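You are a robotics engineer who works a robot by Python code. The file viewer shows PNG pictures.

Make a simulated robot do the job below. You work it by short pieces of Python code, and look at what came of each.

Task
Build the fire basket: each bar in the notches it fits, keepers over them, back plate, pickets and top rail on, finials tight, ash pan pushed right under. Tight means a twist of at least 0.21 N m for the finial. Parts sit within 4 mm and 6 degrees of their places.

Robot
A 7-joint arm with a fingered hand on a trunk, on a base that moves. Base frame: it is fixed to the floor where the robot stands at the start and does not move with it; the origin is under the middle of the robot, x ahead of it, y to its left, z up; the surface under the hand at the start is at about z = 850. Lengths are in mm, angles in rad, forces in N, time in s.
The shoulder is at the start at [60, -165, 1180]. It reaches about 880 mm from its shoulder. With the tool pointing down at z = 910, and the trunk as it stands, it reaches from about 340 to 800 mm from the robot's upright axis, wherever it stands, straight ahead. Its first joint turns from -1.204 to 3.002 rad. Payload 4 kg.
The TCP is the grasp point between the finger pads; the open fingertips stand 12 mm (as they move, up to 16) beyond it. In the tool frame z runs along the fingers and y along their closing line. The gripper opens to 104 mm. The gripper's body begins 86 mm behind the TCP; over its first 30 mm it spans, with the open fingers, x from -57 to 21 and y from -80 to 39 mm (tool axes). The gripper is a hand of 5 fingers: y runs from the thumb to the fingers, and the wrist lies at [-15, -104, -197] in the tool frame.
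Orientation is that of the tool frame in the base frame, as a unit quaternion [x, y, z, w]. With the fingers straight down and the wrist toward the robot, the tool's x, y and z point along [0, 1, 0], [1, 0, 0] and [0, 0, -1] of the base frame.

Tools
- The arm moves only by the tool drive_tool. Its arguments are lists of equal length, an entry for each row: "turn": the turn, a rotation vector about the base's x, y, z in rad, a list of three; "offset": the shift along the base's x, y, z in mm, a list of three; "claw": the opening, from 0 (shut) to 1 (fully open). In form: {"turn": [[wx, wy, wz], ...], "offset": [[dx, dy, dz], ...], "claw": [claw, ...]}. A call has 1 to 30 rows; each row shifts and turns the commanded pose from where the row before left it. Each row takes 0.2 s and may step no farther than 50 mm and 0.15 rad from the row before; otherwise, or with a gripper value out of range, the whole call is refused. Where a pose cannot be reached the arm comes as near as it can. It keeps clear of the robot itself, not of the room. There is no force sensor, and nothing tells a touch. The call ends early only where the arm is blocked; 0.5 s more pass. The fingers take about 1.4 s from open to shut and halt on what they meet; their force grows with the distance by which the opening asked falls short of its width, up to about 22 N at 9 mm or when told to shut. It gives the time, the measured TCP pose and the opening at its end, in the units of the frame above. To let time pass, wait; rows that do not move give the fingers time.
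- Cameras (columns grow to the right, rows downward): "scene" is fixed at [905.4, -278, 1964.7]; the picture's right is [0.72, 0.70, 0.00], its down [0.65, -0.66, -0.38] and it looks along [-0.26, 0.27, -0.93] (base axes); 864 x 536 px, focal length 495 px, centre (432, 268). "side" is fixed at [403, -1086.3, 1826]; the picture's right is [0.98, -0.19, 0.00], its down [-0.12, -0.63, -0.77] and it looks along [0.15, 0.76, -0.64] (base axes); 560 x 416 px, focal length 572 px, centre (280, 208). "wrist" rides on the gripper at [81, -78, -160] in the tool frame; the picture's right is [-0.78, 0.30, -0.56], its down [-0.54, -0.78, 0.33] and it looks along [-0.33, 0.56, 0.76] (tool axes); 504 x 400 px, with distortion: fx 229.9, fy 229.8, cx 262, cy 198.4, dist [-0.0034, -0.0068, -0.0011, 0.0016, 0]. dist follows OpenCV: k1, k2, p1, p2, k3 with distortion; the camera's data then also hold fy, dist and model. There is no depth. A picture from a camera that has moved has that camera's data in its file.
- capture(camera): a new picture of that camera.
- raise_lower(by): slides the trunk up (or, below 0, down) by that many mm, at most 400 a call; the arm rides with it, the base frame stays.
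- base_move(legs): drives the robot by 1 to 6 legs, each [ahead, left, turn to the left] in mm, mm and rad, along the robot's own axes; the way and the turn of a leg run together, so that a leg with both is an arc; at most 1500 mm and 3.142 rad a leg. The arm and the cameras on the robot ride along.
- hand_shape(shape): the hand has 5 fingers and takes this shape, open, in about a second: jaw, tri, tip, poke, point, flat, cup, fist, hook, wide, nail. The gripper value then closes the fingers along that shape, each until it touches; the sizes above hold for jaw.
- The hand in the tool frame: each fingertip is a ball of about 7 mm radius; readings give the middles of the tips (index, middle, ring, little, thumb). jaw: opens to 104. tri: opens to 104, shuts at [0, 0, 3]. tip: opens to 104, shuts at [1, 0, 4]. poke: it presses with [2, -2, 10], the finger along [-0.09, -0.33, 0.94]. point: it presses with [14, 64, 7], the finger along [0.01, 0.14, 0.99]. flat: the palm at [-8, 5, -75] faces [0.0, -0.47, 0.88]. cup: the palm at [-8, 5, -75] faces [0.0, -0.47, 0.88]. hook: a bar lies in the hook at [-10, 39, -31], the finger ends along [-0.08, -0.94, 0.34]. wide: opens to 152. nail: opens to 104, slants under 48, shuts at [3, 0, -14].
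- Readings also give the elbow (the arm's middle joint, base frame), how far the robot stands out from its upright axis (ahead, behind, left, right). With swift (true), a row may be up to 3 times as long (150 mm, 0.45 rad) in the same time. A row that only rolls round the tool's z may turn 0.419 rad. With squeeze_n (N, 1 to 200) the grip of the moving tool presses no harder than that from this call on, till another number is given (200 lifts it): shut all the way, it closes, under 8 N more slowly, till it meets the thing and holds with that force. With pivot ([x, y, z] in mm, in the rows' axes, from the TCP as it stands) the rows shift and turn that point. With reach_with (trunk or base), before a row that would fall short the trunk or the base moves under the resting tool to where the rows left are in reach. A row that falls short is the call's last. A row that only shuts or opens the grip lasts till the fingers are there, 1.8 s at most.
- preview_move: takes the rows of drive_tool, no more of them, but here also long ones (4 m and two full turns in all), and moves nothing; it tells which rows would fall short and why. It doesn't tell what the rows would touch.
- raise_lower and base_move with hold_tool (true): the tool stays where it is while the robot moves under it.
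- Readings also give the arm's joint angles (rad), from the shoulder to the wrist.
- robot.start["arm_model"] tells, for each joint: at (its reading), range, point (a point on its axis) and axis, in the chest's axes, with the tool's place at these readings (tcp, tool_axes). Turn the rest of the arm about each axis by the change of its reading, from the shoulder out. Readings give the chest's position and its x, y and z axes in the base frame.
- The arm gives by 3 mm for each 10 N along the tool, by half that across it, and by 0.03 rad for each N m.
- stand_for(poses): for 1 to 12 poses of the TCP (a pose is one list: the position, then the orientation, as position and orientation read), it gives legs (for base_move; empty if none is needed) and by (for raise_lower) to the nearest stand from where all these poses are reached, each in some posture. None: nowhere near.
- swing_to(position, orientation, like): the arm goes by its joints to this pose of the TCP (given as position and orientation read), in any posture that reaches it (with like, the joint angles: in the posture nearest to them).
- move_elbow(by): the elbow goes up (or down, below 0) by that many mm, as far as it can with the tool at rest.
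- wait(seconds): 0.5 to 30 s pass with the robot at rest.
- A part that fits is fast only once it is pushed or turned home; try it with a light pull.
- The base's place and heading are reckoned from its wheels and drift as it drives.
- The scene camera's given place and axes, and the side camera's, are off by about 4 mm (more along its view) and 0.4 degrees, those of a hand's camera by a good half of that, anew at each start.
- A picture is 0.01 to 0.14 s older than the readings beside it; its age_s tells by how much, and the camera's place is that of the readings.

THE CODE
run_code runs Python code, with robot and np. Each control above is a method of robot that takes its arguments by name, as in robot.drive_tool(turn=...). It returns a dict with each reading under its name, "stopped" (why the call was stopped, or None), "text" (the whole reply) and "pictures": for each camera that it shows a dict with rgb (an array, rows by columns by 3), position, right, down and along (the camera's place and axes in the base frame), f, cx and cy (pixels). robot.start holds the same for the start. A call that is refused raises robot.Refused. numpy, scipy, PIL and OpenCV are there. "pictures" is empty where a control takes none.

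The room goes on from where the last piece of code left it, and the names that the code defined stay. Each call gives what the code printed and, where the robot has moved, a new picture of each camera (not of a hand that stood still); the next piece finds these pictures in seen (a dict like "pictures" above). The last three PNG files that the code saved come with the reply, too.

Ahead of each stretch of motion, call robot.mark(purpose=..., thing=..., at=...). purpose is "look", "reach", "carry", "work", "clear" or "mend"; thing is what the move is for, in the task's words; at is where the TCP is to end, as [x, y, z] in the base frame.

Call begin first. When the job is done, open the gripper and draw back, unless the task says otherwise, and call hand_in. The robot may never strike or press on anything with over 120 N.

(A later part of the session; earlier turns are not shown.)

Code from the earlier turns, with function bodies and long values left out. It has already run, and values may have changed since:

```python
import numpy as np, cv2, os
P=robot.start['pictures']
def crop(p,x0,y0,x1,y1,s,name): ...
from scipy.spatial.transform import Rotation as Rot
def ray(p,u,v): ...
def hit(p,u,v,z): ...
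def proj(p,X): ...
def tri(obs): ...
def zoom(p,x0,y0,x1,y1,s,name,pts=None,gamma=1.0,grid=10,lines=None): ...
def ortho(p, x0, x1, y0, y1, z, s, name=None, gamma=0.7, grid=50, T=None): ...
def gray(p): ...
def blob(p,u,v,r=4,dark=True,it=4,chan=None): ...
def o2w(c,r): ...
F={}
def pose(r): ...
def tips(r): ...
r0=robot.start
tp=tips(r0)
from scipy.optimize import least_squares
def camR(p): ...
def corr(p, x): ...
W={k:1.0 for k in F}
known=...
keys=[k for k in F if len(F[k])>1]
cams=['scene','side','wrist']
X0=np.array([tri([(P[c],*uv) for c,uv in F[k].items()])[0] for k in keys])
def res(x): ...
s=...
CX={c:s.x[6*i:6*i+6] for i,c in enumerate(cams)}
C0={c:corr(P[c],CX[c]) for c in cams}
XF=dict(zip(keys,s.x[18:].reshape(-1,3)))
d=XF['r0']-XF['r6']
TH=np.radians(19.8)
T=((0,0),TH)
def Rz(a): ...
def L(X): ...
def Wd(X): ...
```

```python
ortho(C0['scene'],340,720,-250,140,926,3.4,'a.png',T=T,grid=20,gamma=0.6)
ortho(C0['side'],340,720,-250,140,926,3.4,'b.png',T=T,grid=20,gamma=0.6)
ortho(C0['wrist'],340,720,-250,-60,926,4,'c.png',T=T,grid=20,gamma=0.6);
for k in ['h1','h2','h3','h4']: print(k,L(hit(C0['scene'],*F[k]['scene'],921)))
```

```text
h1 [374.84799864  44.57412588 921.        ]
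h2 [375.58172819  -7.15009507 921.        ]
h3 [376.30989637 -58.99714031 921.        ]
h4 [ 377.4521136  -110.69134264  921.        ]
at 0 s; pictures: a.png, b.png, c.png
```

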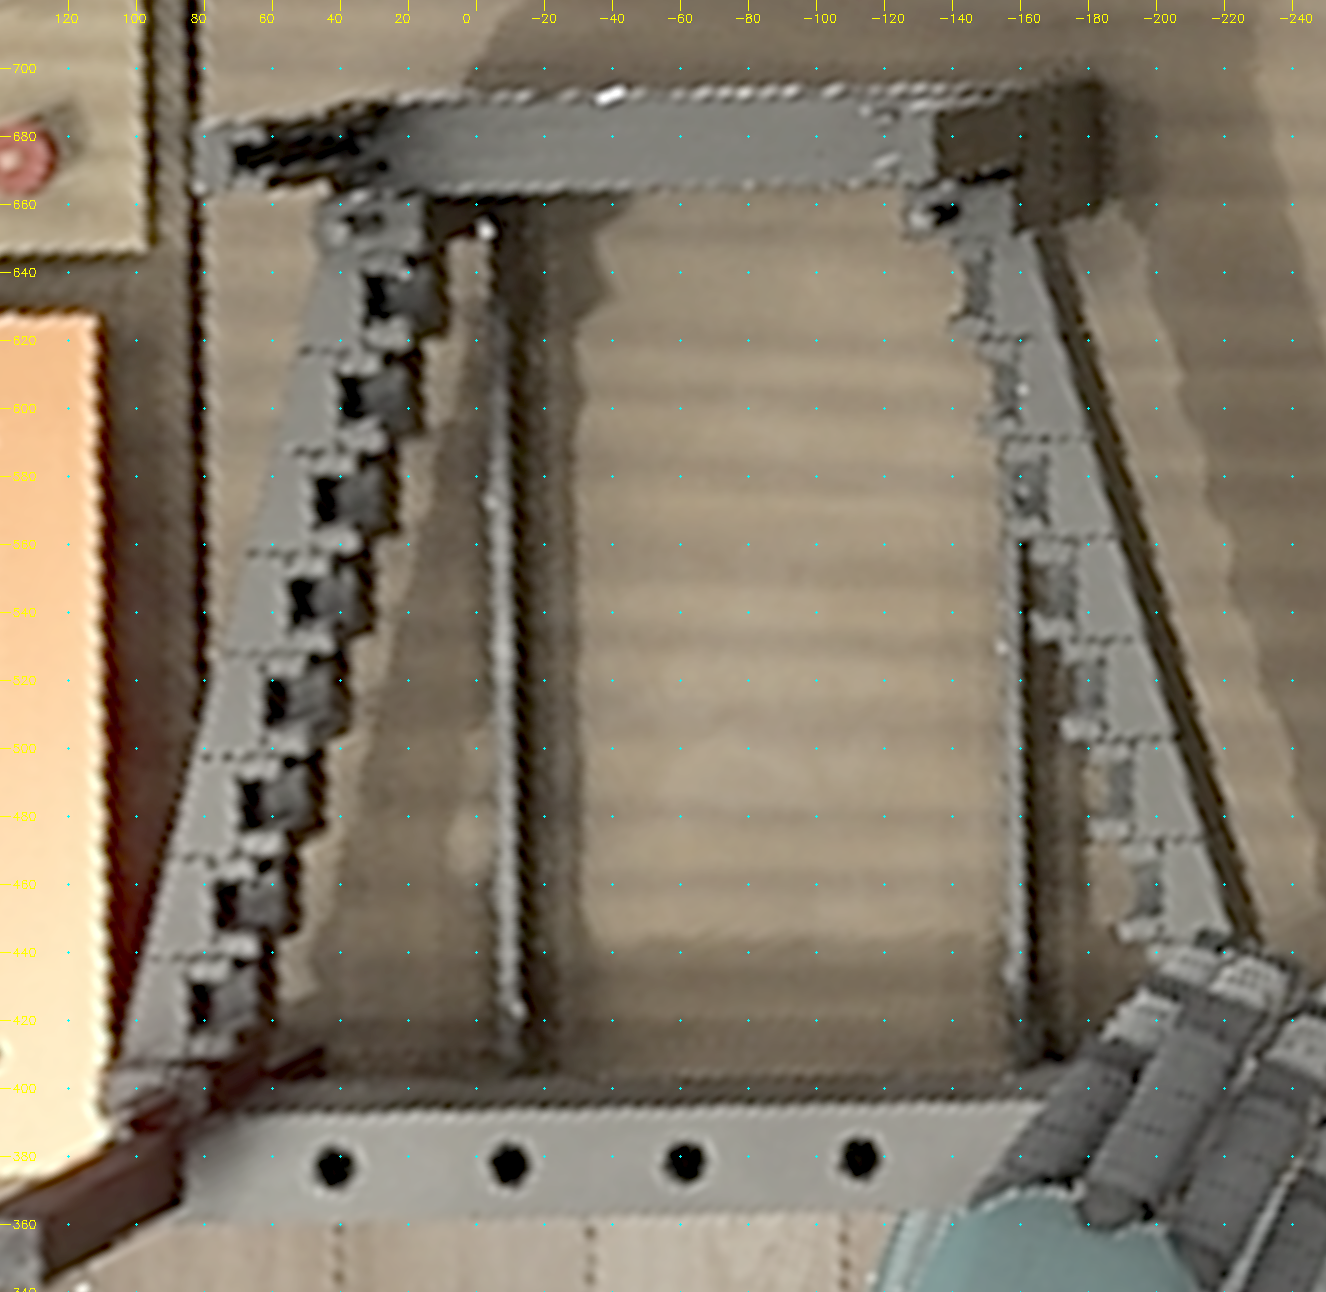

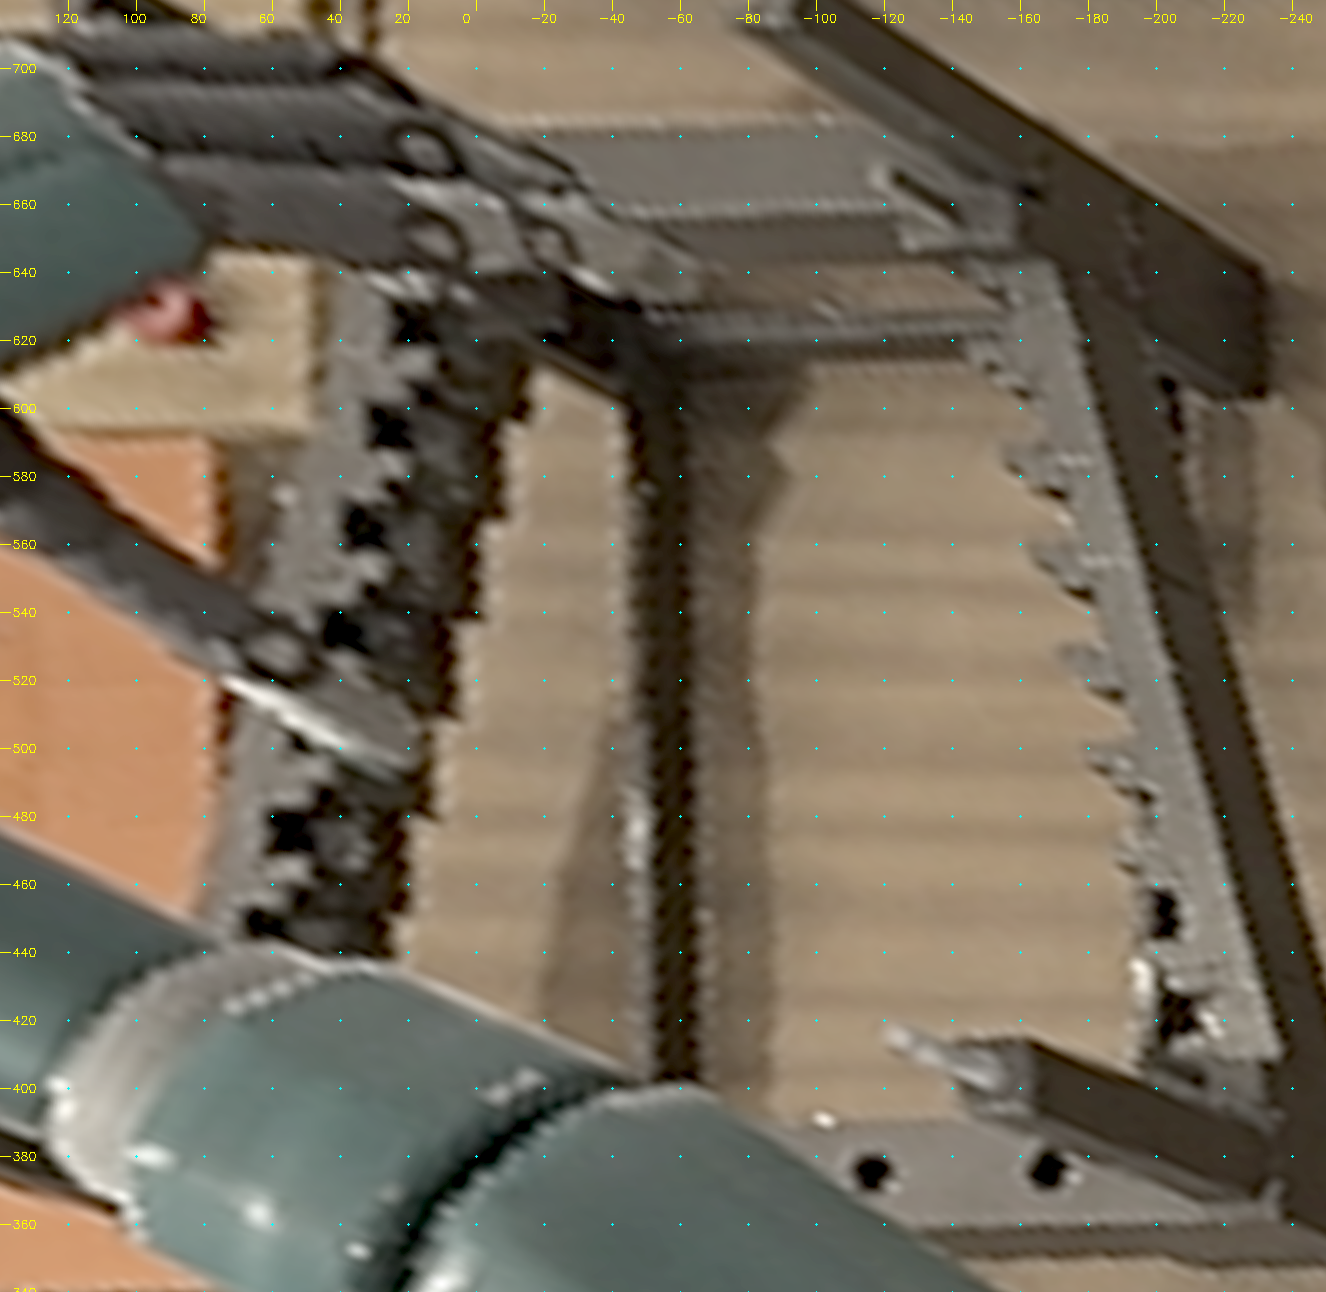

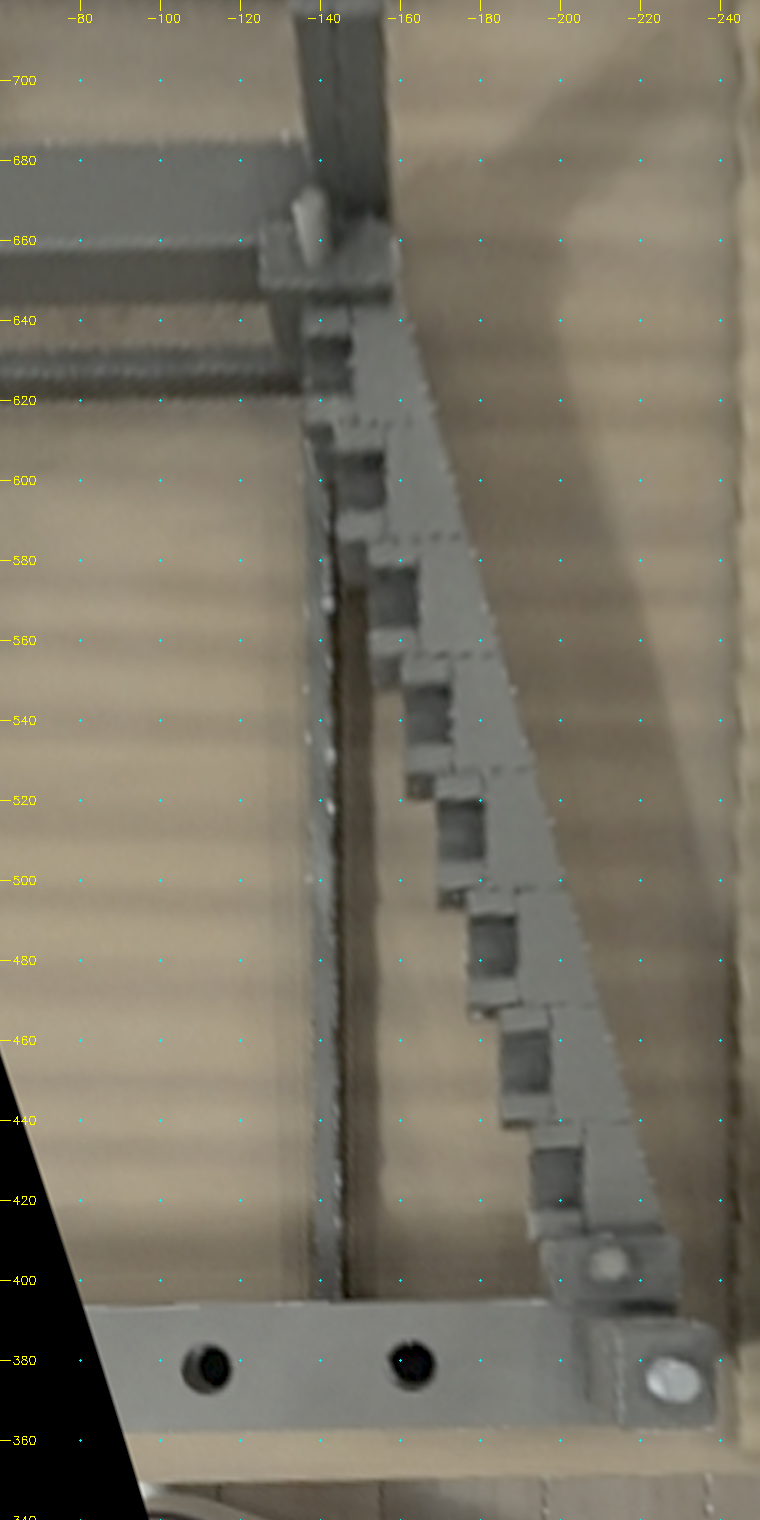

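```python
FTH=np.radians(20.8); FO=Wd([376.5,-59.2,0])
def Fw(X): return np.array(X,float)@Rz(FTH).T+FO
def Fl(X): return (np.array(X,float)-FO)@Rz(FTH)
TF=(FO[:2],FTH)
print(FO, Fl(XF['studR']),Fl(XF['pinRB']))
ortho(C0['scene'],-30,330,-190,190,921,3.6,'a.png',T=TF,grid=20,gamma=0.6)
ortho(C0['wrist'],-30,150,-190,-70,921,7,'b.png',T=TF,grid=10,gamma=0.6);
ortho(C0['wrist'],140,330,-150,-30,921,7,'c.png',T=TF,grid=10,gamma=0.6);
```

```text
[374.29489439  71.83468545   0.        ] [ 7.23874004e-01 -1.56445347e+02  1.00565420e+03] [278.60862233 -84.0354582  941.99596548]
at 0 s; pictures: a.png, b.png, c.png
```

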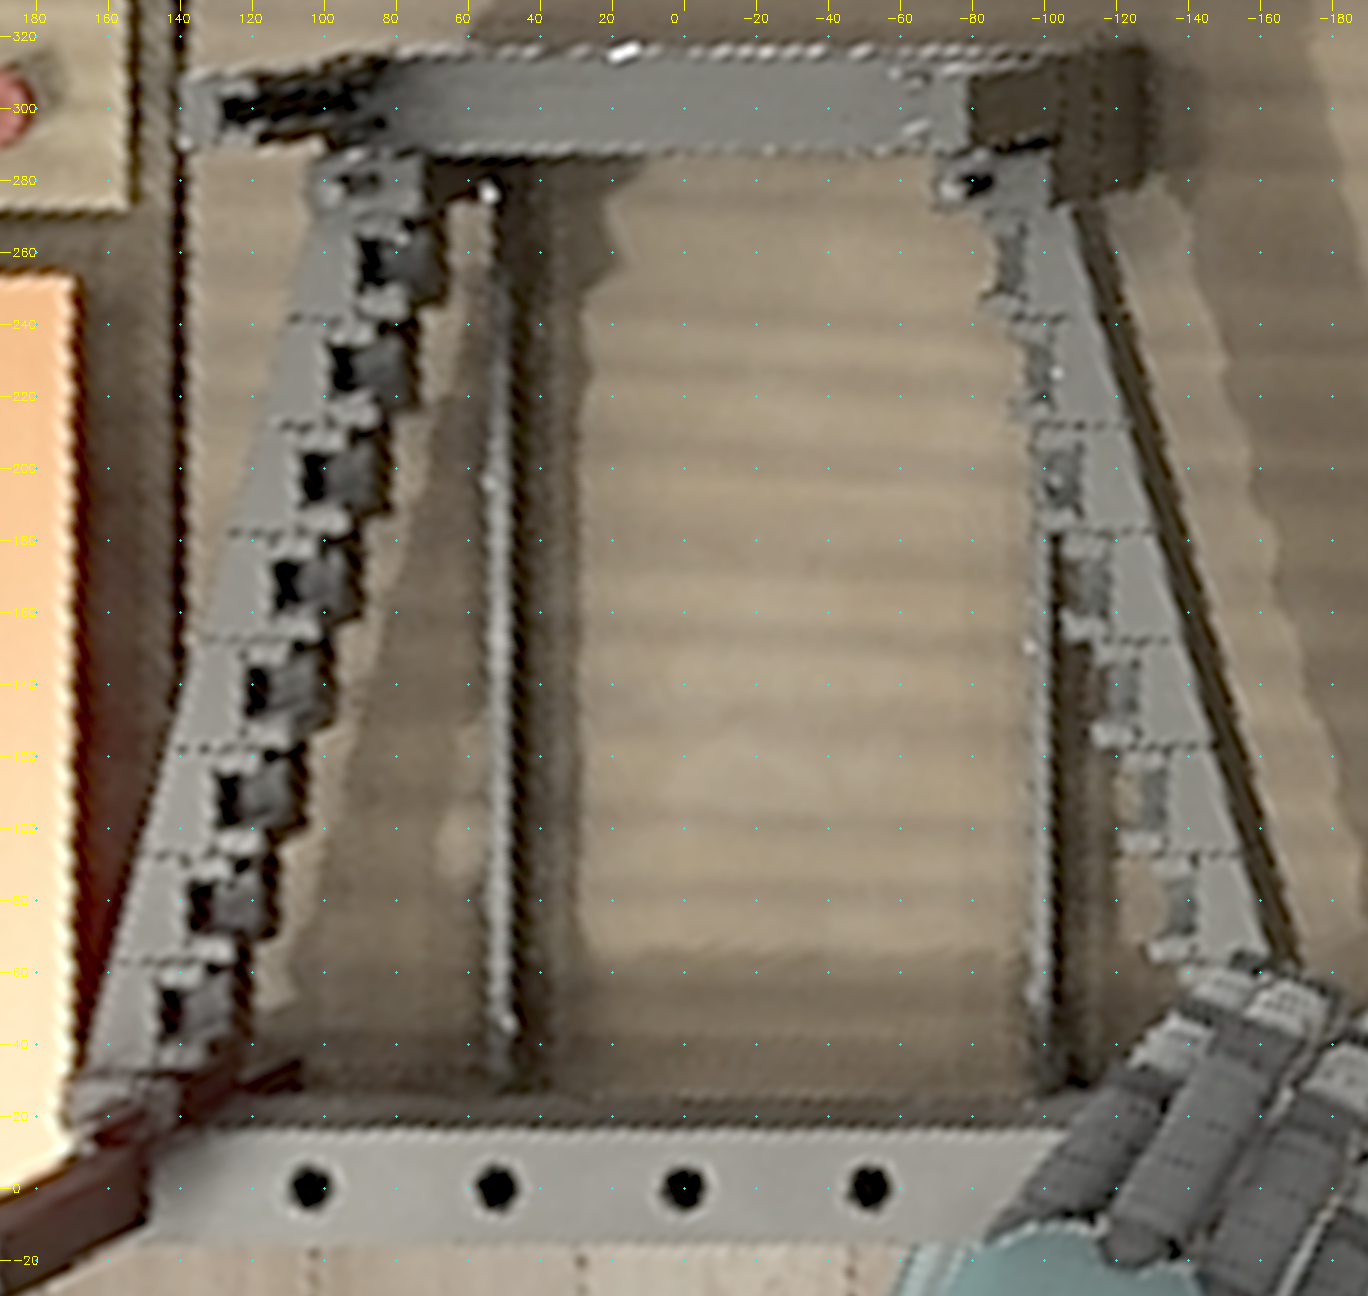

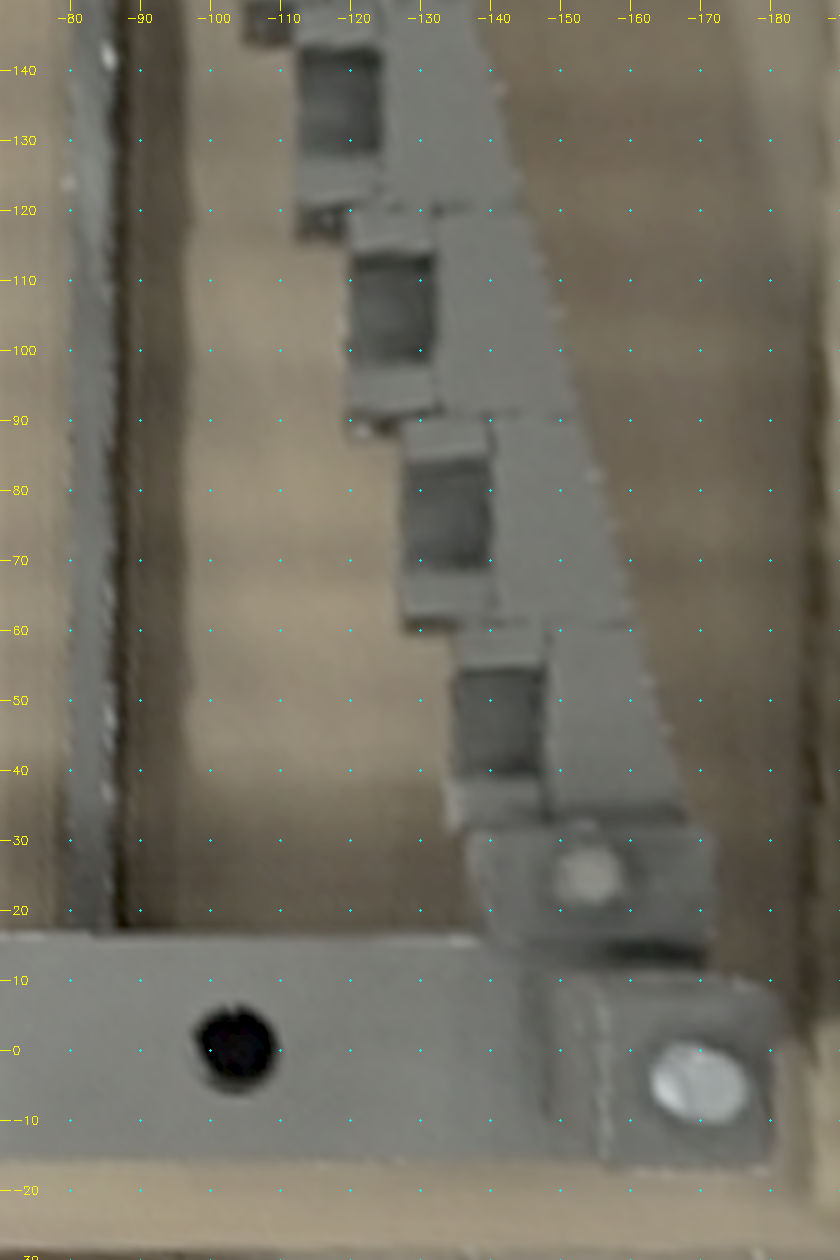

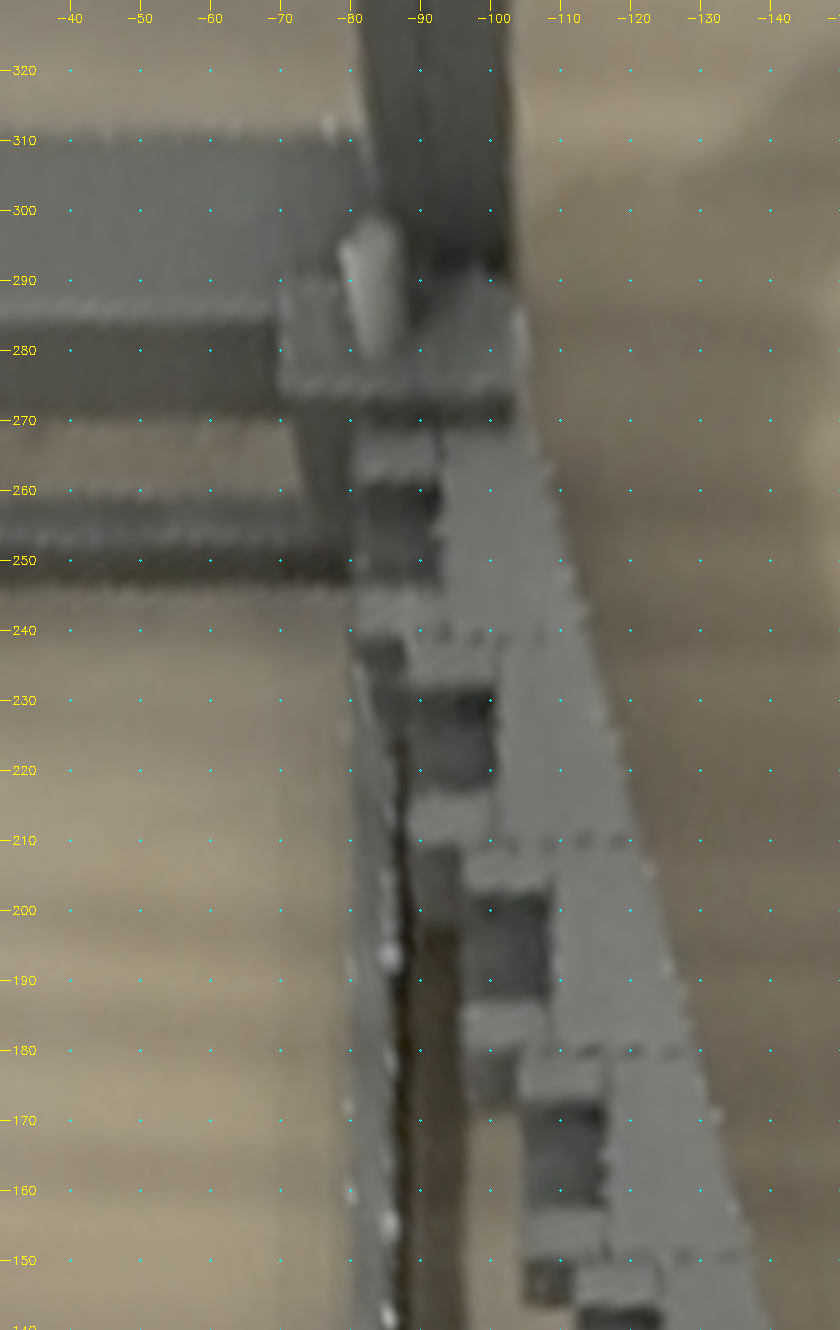

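```python
R0=np.array([[0,1,0],[1,0,0],[0,0,-1.]]).T
def Rdown(yaw): return Rz(yaw)@R0
def Q(R): return Rot.from_matrix(R).as_quat().tolist()
def PZ(p,yaw): return list(map(float,p))+Q(Rdown(yaw))
sets={
 'bars':[PZ(Wd([370,-436,885]),TH),PZ(Wd([784,-452,885]),TH),PZ(Fw([47,0,920]),FTH),PZ(Fw([257,0,920]),FTH),PZ(Fw([47,0,1000]),FTH),PZ(Wd([461,-276,885]),TH+np.pi/2)],
 'bars2':[PZ(Wd([370,-436,885]),TH),PZ(Wd([784,-452,885]),TH),PZ(Fw([47,0,920]),FTH),PZ(Fw([257,0,920]),FTH),PZ(Fw([47,0,1000]),FTH),PZ(Wd([461,-276,885]),TH-np.pi/2)],
 'plate':[PZ(Wd([907,-343,980]),TH),PZ(Fw([300,0,1100]),FTH),PZ(Fw([300,0,1030]),FTH)],
 'pick':[PZ(Wd([808,-471,950]),TH),PZ(Wd([808,-288,950]),TH),PZ(Fw([0,104,1020]),FTH+0.6),PZ(Fw([0,-104,1020]),FTH+0.6)],
 'rail':[PZ(Wd([746,-434,875]),TH),PZ(Fw([0,0,1050]),FTH),PZ(Fw([0,0,990]),FTH)],
}
for k,v in sets.items():
    r=robot.stand_for(poses=v); print(k,r['text'])
r=robot.stand_for(poses=sets['bars'][:5]+sets['plate'][:2]+sets['pick'][2:]+sets['rail'][1:]); print(r['text'])
ortho(C0['scene'],760,980,-470,110,881,2.4,'a.png',T=T,grid=20,gamma=0.7)
ortho(C0['side'],760,1040,-470,110,881,2.4,'b.png',T=T,grid=20,gamma=0.7)
print(L(hit(C0['side'],196.5,373,0)),L(hit(C0['side'],210.5,368,0)))
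```

```text
bars legs: [[375.0, -150.0, 0.0]]
by: 200.0
bars2 legs: [[375.0, -150.0, 0.0]]
by: 200.0
plate legs: [[300.0, -150.0, 0.0], [0.0, 0.0, 0.262]]
by: 0.0
pick legs: [[225.0, -225.0, 0.0], [0.0, 0.0, 0.524]]
by: -100.0
rail legs: [[150.0, -150.0, 0.0], [0.0, 0.0, 0.262]]
by: 0.0
legs: [[300.0, -300.0, 0.0], [0.0, 0.0, 1.047]]
by: 200.0
[382.33294139  57.50598379   0.        ] [436.22521118  50.9396821    0.        ]
at 0 s; pictures: scene, wrist, side, a.png, b.png
```

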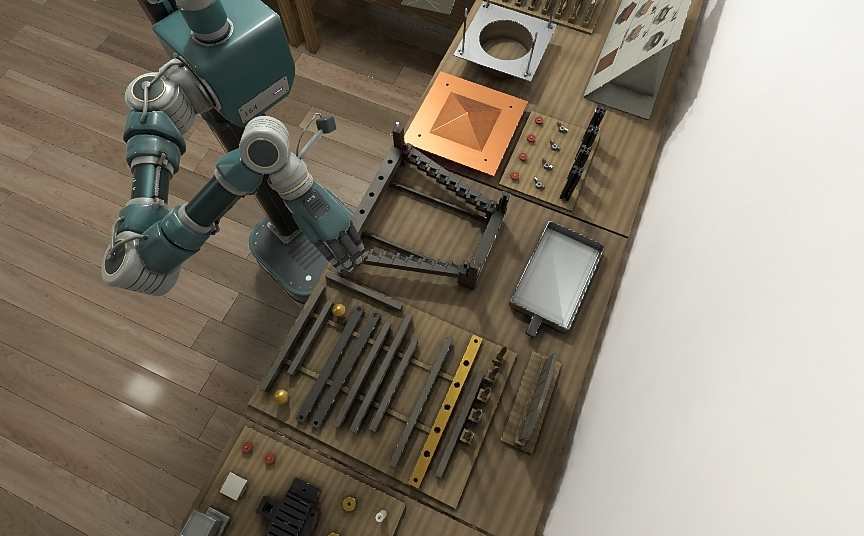

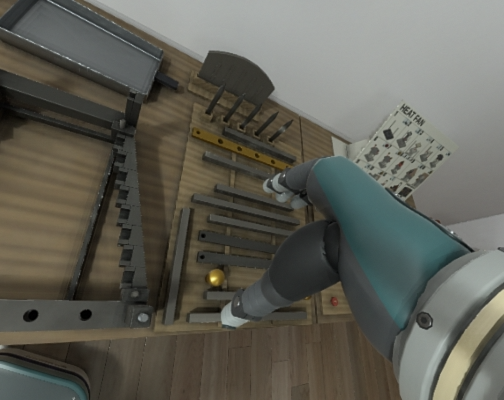

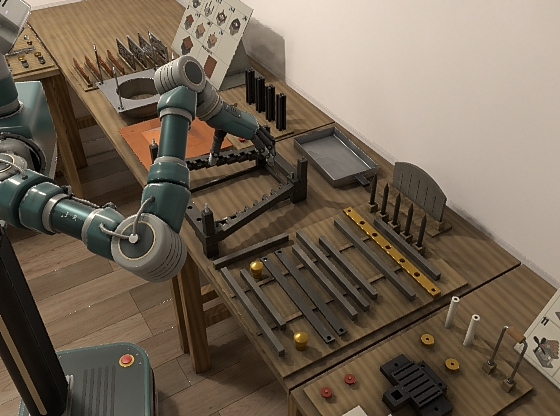

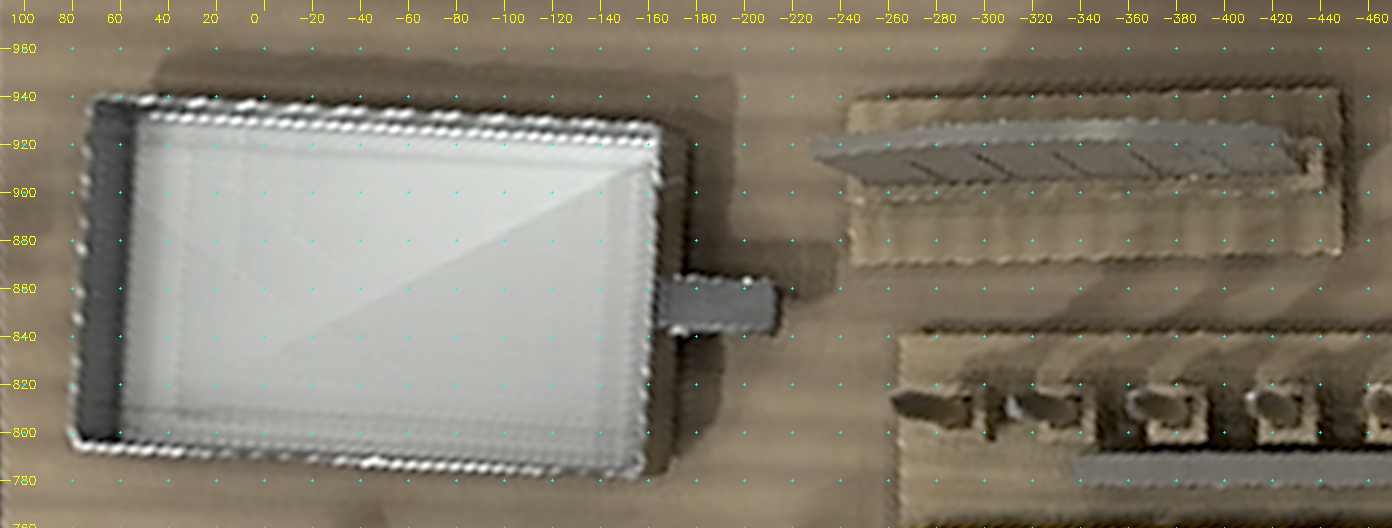

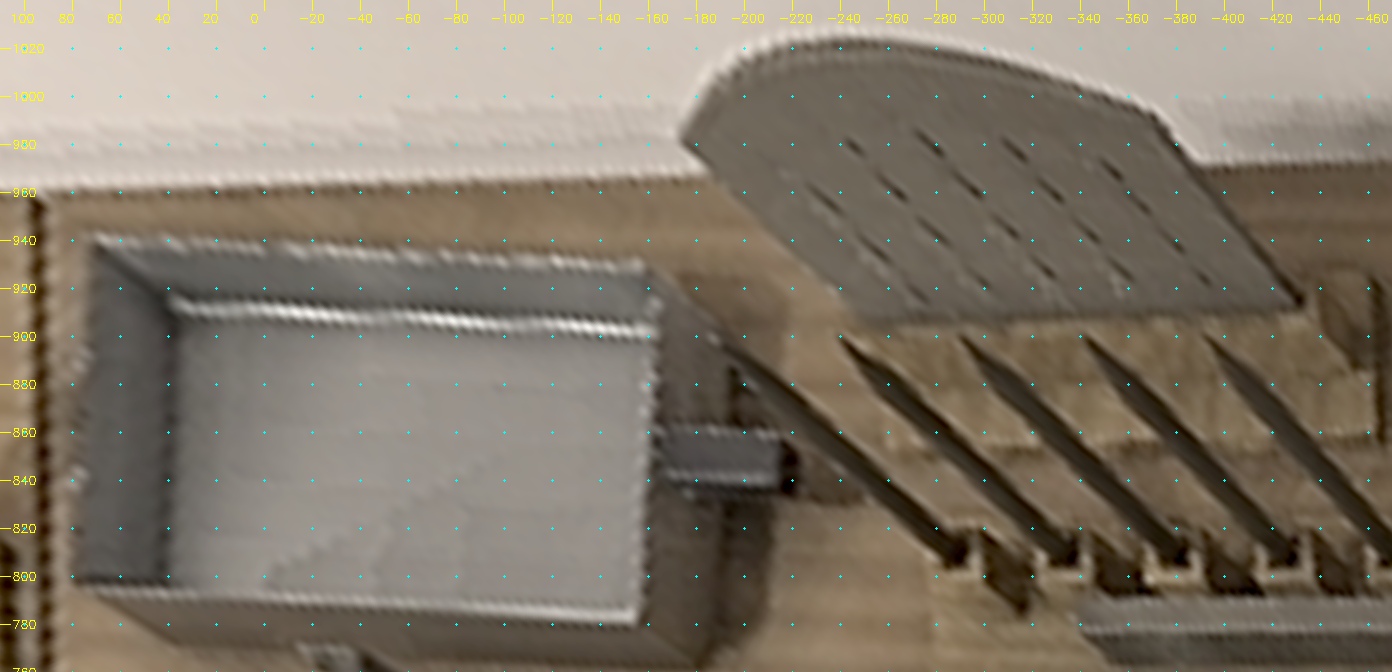

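```python
AM=robot.start['arm_model']
q0=np.array(AM['at']); RG=np.array(AM['range']); PT=np.array(AM['point']); AX=np.array(AM['axis']); AX/=np.linalg.norm(AX,axis=1)[:,None]
TC=np.array(AM['tcp']); TA=np.array(AM['tool_axes']).T
U,_,Vt=np.linalg.svd(TA); TA=U@Vt
def rodr(k,a):
    K=np.array([[0,-k[2],k[1]],[k[2],0,-k[0]],[-k[1],k[0],0]]); return np.eye(3)+np.sin(a)*K+(1-np.cos(a))*K@K
def fk(q,full=False):
    R=np.eye(3);t=np.zeros(3);pts=[];axs=[]
    for i in range(7):
        pts.append(R@PT[i]+t); axs.append(R@AX[i])
        Ri=rodr(AX[i],q[i]-q0[i]); t=R@(PT[i]-Ri@PT[i])+t; R=R@Ri
    if full: return R@TC+t,R@TA,np.array(pts),np.array(axs)
    return R@TC+t,R@TA
def ik(p,R,q,n=80,center=0.15):
    q=q.copy(); mid=RG.mean(1); half=(RG[:,1]-RG[:,0])/2
    for i in range(n):
        pp,RR,pts,axs=fk(q,True)
        e=np.r_[(p-pp)/300,Rot.from_matrix(R@RR.T).as_rotvec()]
        J=np.r_[np.cross(axs,pp-pts).T/300,axs.T]
        Jp=J.T@np.linalg.inv(J@J.T+1e-4*np.eye(6))
        z=(q-mid)/half; g=-center*z**5 if i<n-10 else 0*z
        dq=Jp@e+(np.eye(7)-Jp@J)@g
        dq*=min(1,0.3/max(1e-9,np.abs(dq).max()))
        q=np.clip(q+dq,RG[:,0]+0.05,RG[:,1]-0.05)
    pp,RR,pts,axs=fk(q,True)
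    return q,np.linalg.norm(p-pp),np.linalg.norm(Rot.from_matrix(R@RR.T).as_rotvec()),pts
def test(base,poses,zc=1180,q=None):
    # base: (a,b,heading) in bench axes
    o=Wd([base[0],base[1],zc]); Rb=Rz(base[2])
    for nm,p,R in poses:
        qq,e,er,pts=ik(Rb.T@(p-o),Rb.T@R,q0 if q is None else q)
        m=np.minimum(qq-RG[:,0],RG[:,1]-qq)
        print('  %-10s'%nm,np.round(qq,2),'err %.1f %.3f'%(e,er),'marg %.2f'%m.min(),'elbow',np.round(pts[3]+[0,0,zc]).astype(int),'wrist',np.round(pts[5]+[0,0,zc]).astype(int))
PS=[('barA',Wd([370,-436,885]),Rdown(TH)),('barAup',Wd([370,-436,1030]),Rdown(TH)),('barG',Wd([784,-452,885]),Rdown(TH)),('n0',Fw([47,0,920]),Rdown(FTH)),('n0up',Fw([47,0,1030]),Rdown(FTH)),('n7',Fw([257,0,920]),Rdown(FTH)),
 ('barH+',Wd([461,-276,885]),Rdown(TH+np.pi/2)),('barH-',Wd([461,-276,885]),Rdown(TH-np.pi/2)),
 ('keepL',Fw([152,117,930]),Rdown(FTH+np.radians(75))),('keepR',Fw([152,-117,930]),Rdown(FTH+np.radians(105))),('keepR-',Fw([152,-117,930]),Rdown(FTH-np.radians(75))),
 ('plate',Wd([910,-343,980]),Rdown(TH)),('plateup',Fw([300,0,1110]),Rdown(FTH)),('pk5',Wd([808,-471,950]),Rdown(TH)),('hole5',Fw([0,-104,1030]),Rdown(FTH+0.6)),('hole1',Fw([0,104,1030]),Rdown(FTH+0.6)),('railup',Fw([0,0,1050]),Rdown(FTH)),('pan',Wd([862,-42,870]),Rdown(TH))]
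for base,zc in (((0,0,0),1180),((70,-200,TH),1180),((70,-300,TH+0.35),1180),((70,-300,TH+0.35),1280)):
    print(base,zc); test(base,PS,zc)
```

```text
-0.79] err 0.0 0.000 marg 0.40 elbow [ 389 -188 1250] wrist [ 485   92 1127]
  plate      [ 1.4   0.04 -1.44  0.38 -1.8   0.93 -2.77] err 218.6 0.362 marg 0.24 elbow [ 393 -155 1127] wrist [ 699  -66 1089]
  plateup    [ 1.85 -0.02 -1.64  1.02 -1.71  1.16 -2.4 ] err 0.0 0.000 marg 0.39 elbow [ 383 -137 1275] wrist [ 562  127 1307]
  pk5        [ 1.39  0.23 -1.36  0.38 -1.67  0.94 -2.78] err 149.8 0.614 marg 0.23 elbow [ 388 -220 1126] wrist [ 706 -192 1092]
  hole5      [ 1.59  0.94 -1.43  2.28 -1.71  1.09 -2.71] err 0.0 0.000 marg 0.24 elbow [ 273 -425 1189] wrist [ 364 -120 1227]
  hole1      [ 1.85  0.26 -1.64  2.2  -1.93  1.08 -2.  ] err 0.0 0.000 marg 0.31 elbow [ 378 -230 1271] wrist [ 290   75 1227]
  railup     [ 2.    0.44 -1.69  2.33 -1.9   1.34 -1.52] err 0.0 0.000 marg 0.18 elbow [ 346 -287 1310] wrist [ 282   21 1247]
  pan        [ 1.31 -0.21 -1.72  0.38 -1.92  0.82 -2.59] err 188.8 0.168 marg 0.19 elbow [ 374  -72 1093] wrist [ 637   89 1007]
(70, -200, np.float64(0.3455751918948773)) 1180
  barA       [ 0.81  1.79 -1.44  2.46 -2.78  0.94 -1.76] err 117.5 0.241 marg 0.05 elbow [  19 -498 1220] wrist [ 228 -314 1061]
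  barAup     [ 1.04  2.06 -0.85  2.46 -1.78  1.01 -2.18] err 130.6 0.302 marg 0.05 elbow [ -62 -469 1266] wrist [ 230 -337 1260]
  barG       [ 1.48  0.75 -1.72  1.18 -1.92  0.78 -2.52] err 0.0 0.000 marg 0.48 elbow [ 318 -379 1154] wrist [ 610 -267 1082]
  n0         [ 1.86 -0.06 -1.97  2.14 -2.08  1.46 -0.85] err 0.0 0.000 marg 0.34 elbow [ 383 -123 1272] wrist [ 249  125 1117]
  n0up       [ 2.14  0.02 -1.79  2.15 -1.76  1.42 -1.  ] err 0.0 0.000 marg 0.36 elbow [ 345 -150 1362] wrist [ 249  125 1227]
  n7         [ 1.66  0.09 -1.87  1.55 -2.14  1.25 -1.52] err 0.0 0.000 marg 0.49 elbow [ 396 -173 1207] wrist [ 459  128 1117]
  barH+      [ 0.88  0.96 -1.04  2.07 -1.56  1.16 -2.95] err 31.8 0.829 marg 0.05 elbow [ 225 -430 1055] wrist [ 416 -175 1087]
  barH-      [ 1.82  0.29 -2.15  2.02 -1.51  1.66  0.07] err 0.0 0.000 marg 0.35 elbow [ 380 -244 1251] wrist [ 376   28 1082]
  keepL      [ 1.59  0.04 -1.75  1.53 -1.67  0.75 -2.92] err 0.0 0.000 marg 0.08 elbow [ 397 -156 1185] wrist [ 446  155 1127]
  keepR      [ 1.04  0.46 -0.97  1.66 -1.55  1.48 -2.95] err 38.5 1.004 marg 0.05 elbow [ 331 -300 1033] wrist [ 518  -58 1133]
  keepR-     [ 1.9   0.03 -2.08  1.71 -1.47  1.67 -0.29] err 0.0 0.000 marg 0.34 elbow [ 382 -156 1281] wrist [ 417  123 1127]
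  plate      [ 1.55  0.18 -1.61  0.38 -1.69  0.93 -2.78] err 30.4 0.110 marg 0.22 elbow [ 395 -204 1173] wrist [ 712 -158 1162]
  plateup    [ 1.96  0.07 -1.73  1.31 -1.78  1.33 -1.86] err 0.0 0.000 marg 0.47 elbow [ 373 -164 1307] wrist [ 502  129 1307]
  pk5        [ 1.56  0.72 -1.66  1.05 -1.79  0.88 -2.7 ] err 0.0 0.000 marg 0.30 elbow [ 326 -371 1176] wrist [ 633 -286 1147]
  hole5      [ 1.88  0.61 -1.61  2.46 -1.97  1.31 -1.67] err 49.5 0.126 marg 0.05 elbow [ 333 -340 1269] wrist [ 270  -28 1238]
  hole1      [ 2.02 -0.11 -1.68  2.05 -1.91  1.24 -1.45] err 0.0 0.000 marg 0.29 elbow [ 359 -103 1326] wrist [ 228  172 1227]
  railup     [ 2.25 -0.02 -1.71  2.23 -1.63  1.43 -0.91] err 0.0 0.000 marg 0.29 elbow [ 323 -136 1392] wrist [ 202  124 1247]
  pan        [ 1.38 -0.21 -1.75  0.38 -2.01  0.91 -2.26] err 84.1 0.074 marg 0.19 elbow [ 379  -72 1114] wrist [ 647   89 1043]
(70, -300, np.float64(0.6955751918948773)) 1180
  barA       [ 1.08  2.52 -2.22  2.46 -2.81  1.1  -1.51] err 365.4 1.029 marg 0.05 elbow [-183 -374 1296] wrist [  13 -376 1043]
  barAup     [ 1.76  2.45 -1.23  2.46 -1.65  1.38 -2.16] err 212.6 0.599 marg 0.05 elbow [-190 -393 1141] wrist [ 103 -399 1271]
  barG       [ 1.33  1.13 -1.54  1.5  -2.17  0.94 -2.2 ] err 0.0 0.000 marg 0.69 elbow [ 215 -461 1144] wrist [ 515 -366 1082]
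  n0         [ 1.87  0.   -2.01  2.01 -1.95  1.5  -0.76] err 0.0 0.000 marg 0.41 elbow [ 384 -145 1273] wrist [ 311  126 1117]
  n0up       [ 2.14  0.06 -1.88  2.01 -1.68  1.49 -0.9 ] err 0.0 0.000 marg 0.47 elbow [ 347 -165 1358] wrist [ 311  126 1227]
  n7         [ 1.67  0.25 -1.9   1.52 -2.12  1.33 -1.39] err 0.0 0.000 marg 0.65 elbow [ 390 -226 1208] wrist [ 510   57 1117]
  barH+      [ 1.43  1.23 -1.77  2.26 -1.67  0.71 -2.95] err 16.4 0.428 marg 0.05 elbow [ 188 -476 1159] wrist [ 357 -214 1084]
  barH-      [ 1.78  0.43 -2.13  2.02 -1.4   1.68  0.28] err 0.0 0.000 marg 0.32 elbow [ 368 -287 1238] wrist [ 397   -8 1082]
  keepL      [ 1.62  0.19 -1.79  1.47 -1.76  0.75 -2.71] err 0.0 0.000 marg 0.29 elbow [ 394 -206 1192] wrist [ 506   87 1127]
  keepR      [ 1.05  0.73 -1.02  1.81 -1.56  1.27 -2.95] err 29.6 0.770 marg 0.05 elbow [ 291 -378 1058] wrist [ 493 -140 1131]
  keepR-     [ 1.88  0.18 -2.12  1.67 -1.38  1.71 -0.15] err 0.0 0.000 marg 0.29 elbow [ 381 -205 1274] wrist [ 468   66 1127]
  plate      [ 1.6   0.58 -1.68  0.73 -1.84  0.98 -2.53] err 0.0 0.000 marg 0.47 elbow [ 352 -333 1188] wrist [ 671 -307 1177]
  plateup    [ 1.96  0.23 -1.8   1.3  -1.8   1.43 -1.73] err 0.0 0.000 marg 0.58 elbow [ 368 -221 1305] wrist [ 550   43 1307]
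  pk5        [ 1.48  1.13 -1.54  1.41 -2.03  1.01 -2.37] err 0.0 0.000 marg 0.63 elbow [ 219 -461 1167] wrist [ 531 -392 1147]
  hole5      [ 2.01  0.53 -1.73  2.46 -1.94  1.41 -1.33] err 27.3 0.071 marg 0.05 elbow [ 332 -316 1308] wrist [ 260  -13 1234]
  hole1      [ 2.   -0.05 -1.75  1.87 -1.88  1.32 -1.39] err 0.0 0.000 marg 0.35 elbow [ 367 -125 1317] wrist [ 308  177 1227]
  railup     [ 2.23 -0.   -1.82  2.06 -1.55  1.51 -0.82] err 0.0 0.000 marg 0.40 elbow [ 328 -142 1386] wrist [ 267  141 1247]
  pan        [ 1.4  -0.03 -1.74  0.38 -2.04  0.96 -2.13] err 54.9 0.025 marg 0.35 elbow [ 391 -131 1119] wrist [ 684  -21 1051]
(70, -300, np.float64(0.6955751918948773)) 1280
  barA       [ 0.53  1.44 -1.72  2.46 -2.81  1.51 -1.13] err 133.1 0.626 marg 0.05 elbow [  87 -497 1224] wrist [ 150 -235 1051]
  barAup     [ 1.06  2.52 -1.67  2.46 -2.67  0.9  -1.77] err 327.9 0.638 marg 0.05 elbow [-174 -377 1408] wrist [  93 -413 1235]
  barG       [ 1.17  1.04 -1.59  1.36 -2.29  0.74 -2.09] err 0.0 0.000 marg 0.57 elbow [ 231 -445 1208] wrist [ 515 -366 1082]
  n0         [ 1.59 -0.02 -2.1   1.9  -2.21  1.53 -0.72] err 0.0 0.000 marg 0.39 elbow [ 397 -140 1276] wrist [ 311  126 1117]
  n0up       [ 1.9   0.01 -2.    2.01 -1.93  1.5  -0.76] err 0.0 0.000 marg 0.41 elbow [ 382 -146 1382] wrist [ 311  126 1227]
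  n7         [ 1.48  0.2  -1.95  1.41 -2.28  1.25 -1.33] err 0.0 0.000 marg 0.58 elbow [ 392 -213 1243] wrist [ 510   57 1117]
  barH+      [ 1.77  0.92 -2.52  2.11 -2.14  0.17 -2.91] err 20.3 0.041 marg 0.05 elbow [ 270 -426 1309] wrist [ 360 -209 1091]
  barH-      [ 1.49  0.41 -2.12  1.88 -1.64  1.67  0.29] err 0.0 0.000 marg 0.34 elbow [ 374 -283 1246] wrist [ 397   -8 1082]
  keepL      [ 1.5   0.13 -1.95  1.37 -1.87  0.57 -2.66] err 0.0 0.000 marg 0.35 elbow [ 395 -188 1250] wrist [ 506   87 1127]
  keepR      [ 1.01  0.74 -1.25  1.7  -1.57  1.03 -2.95] err 34.8 0.907 marg 0.05 elbow [ 284 -378 1147] wrist [ 497 -139 1132]
  keepR-     [ 1.62  0.17 -2.1   1.57 -1.59  1.69 -0.11] err 0.0 0.000 marg 0.32 elbow [ 395 -202 1287] wrist [ 468   66 1127]
  plate      [ 1.44  0.53 -1.69  0.64 -1.85  0.81 -2.51] err 0.0 0.000 marg 0.49 elbow [ 357 -318 1239] wrist [ 671 -307 1177]
  plateup    [ 1.8   0.25 -1.83  1.38 -1.96  1.35 -1.6 ] err 0.0 0.000 marg 0.65 elbow [ 384 -227 1351] wrist [ 550   43 1307]
  pk5        [ 1.31  1.08 -1.59  1.33 -2.13  0.81 -2.27] err 0.0 0.000 marg 0.73 elbow [ 229 -452 1235] wrist [ 531 -392 1147]
  hole5      [ 1.71  0.47 -1.93  2.46 -2.38  1.48 -1.23] err 26.8 0.067 marg 0.05 elbow [ 366 -301 1318] wrist [ 260  -13 1225]
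  hole1      [ 1.76 -0.09 -1.87  1.87 -2.14  1.33 -1.29] err 0.0 0.000 marg 0.31 elbow [ 389 -112 1338] wrist [ 308  177 1227]
  railup     [ 1.99 -0.08 -1.95  2.08 -1.8   1.51 -0.65] err 0.0 0.000 marg 0.32 elbow [ 367 -115 1412] wrist [ 267  141 1247]
  pan        [ 1.25 -0.02 -1.87  0.39 -2.06  0.83 -1.98] err 88.8 0.044 marg 0.35 elbow [ 378 -137 1169] wrist [ 656  -33 1047]
at 0 s; pictures: none, as the robot has not moved
```

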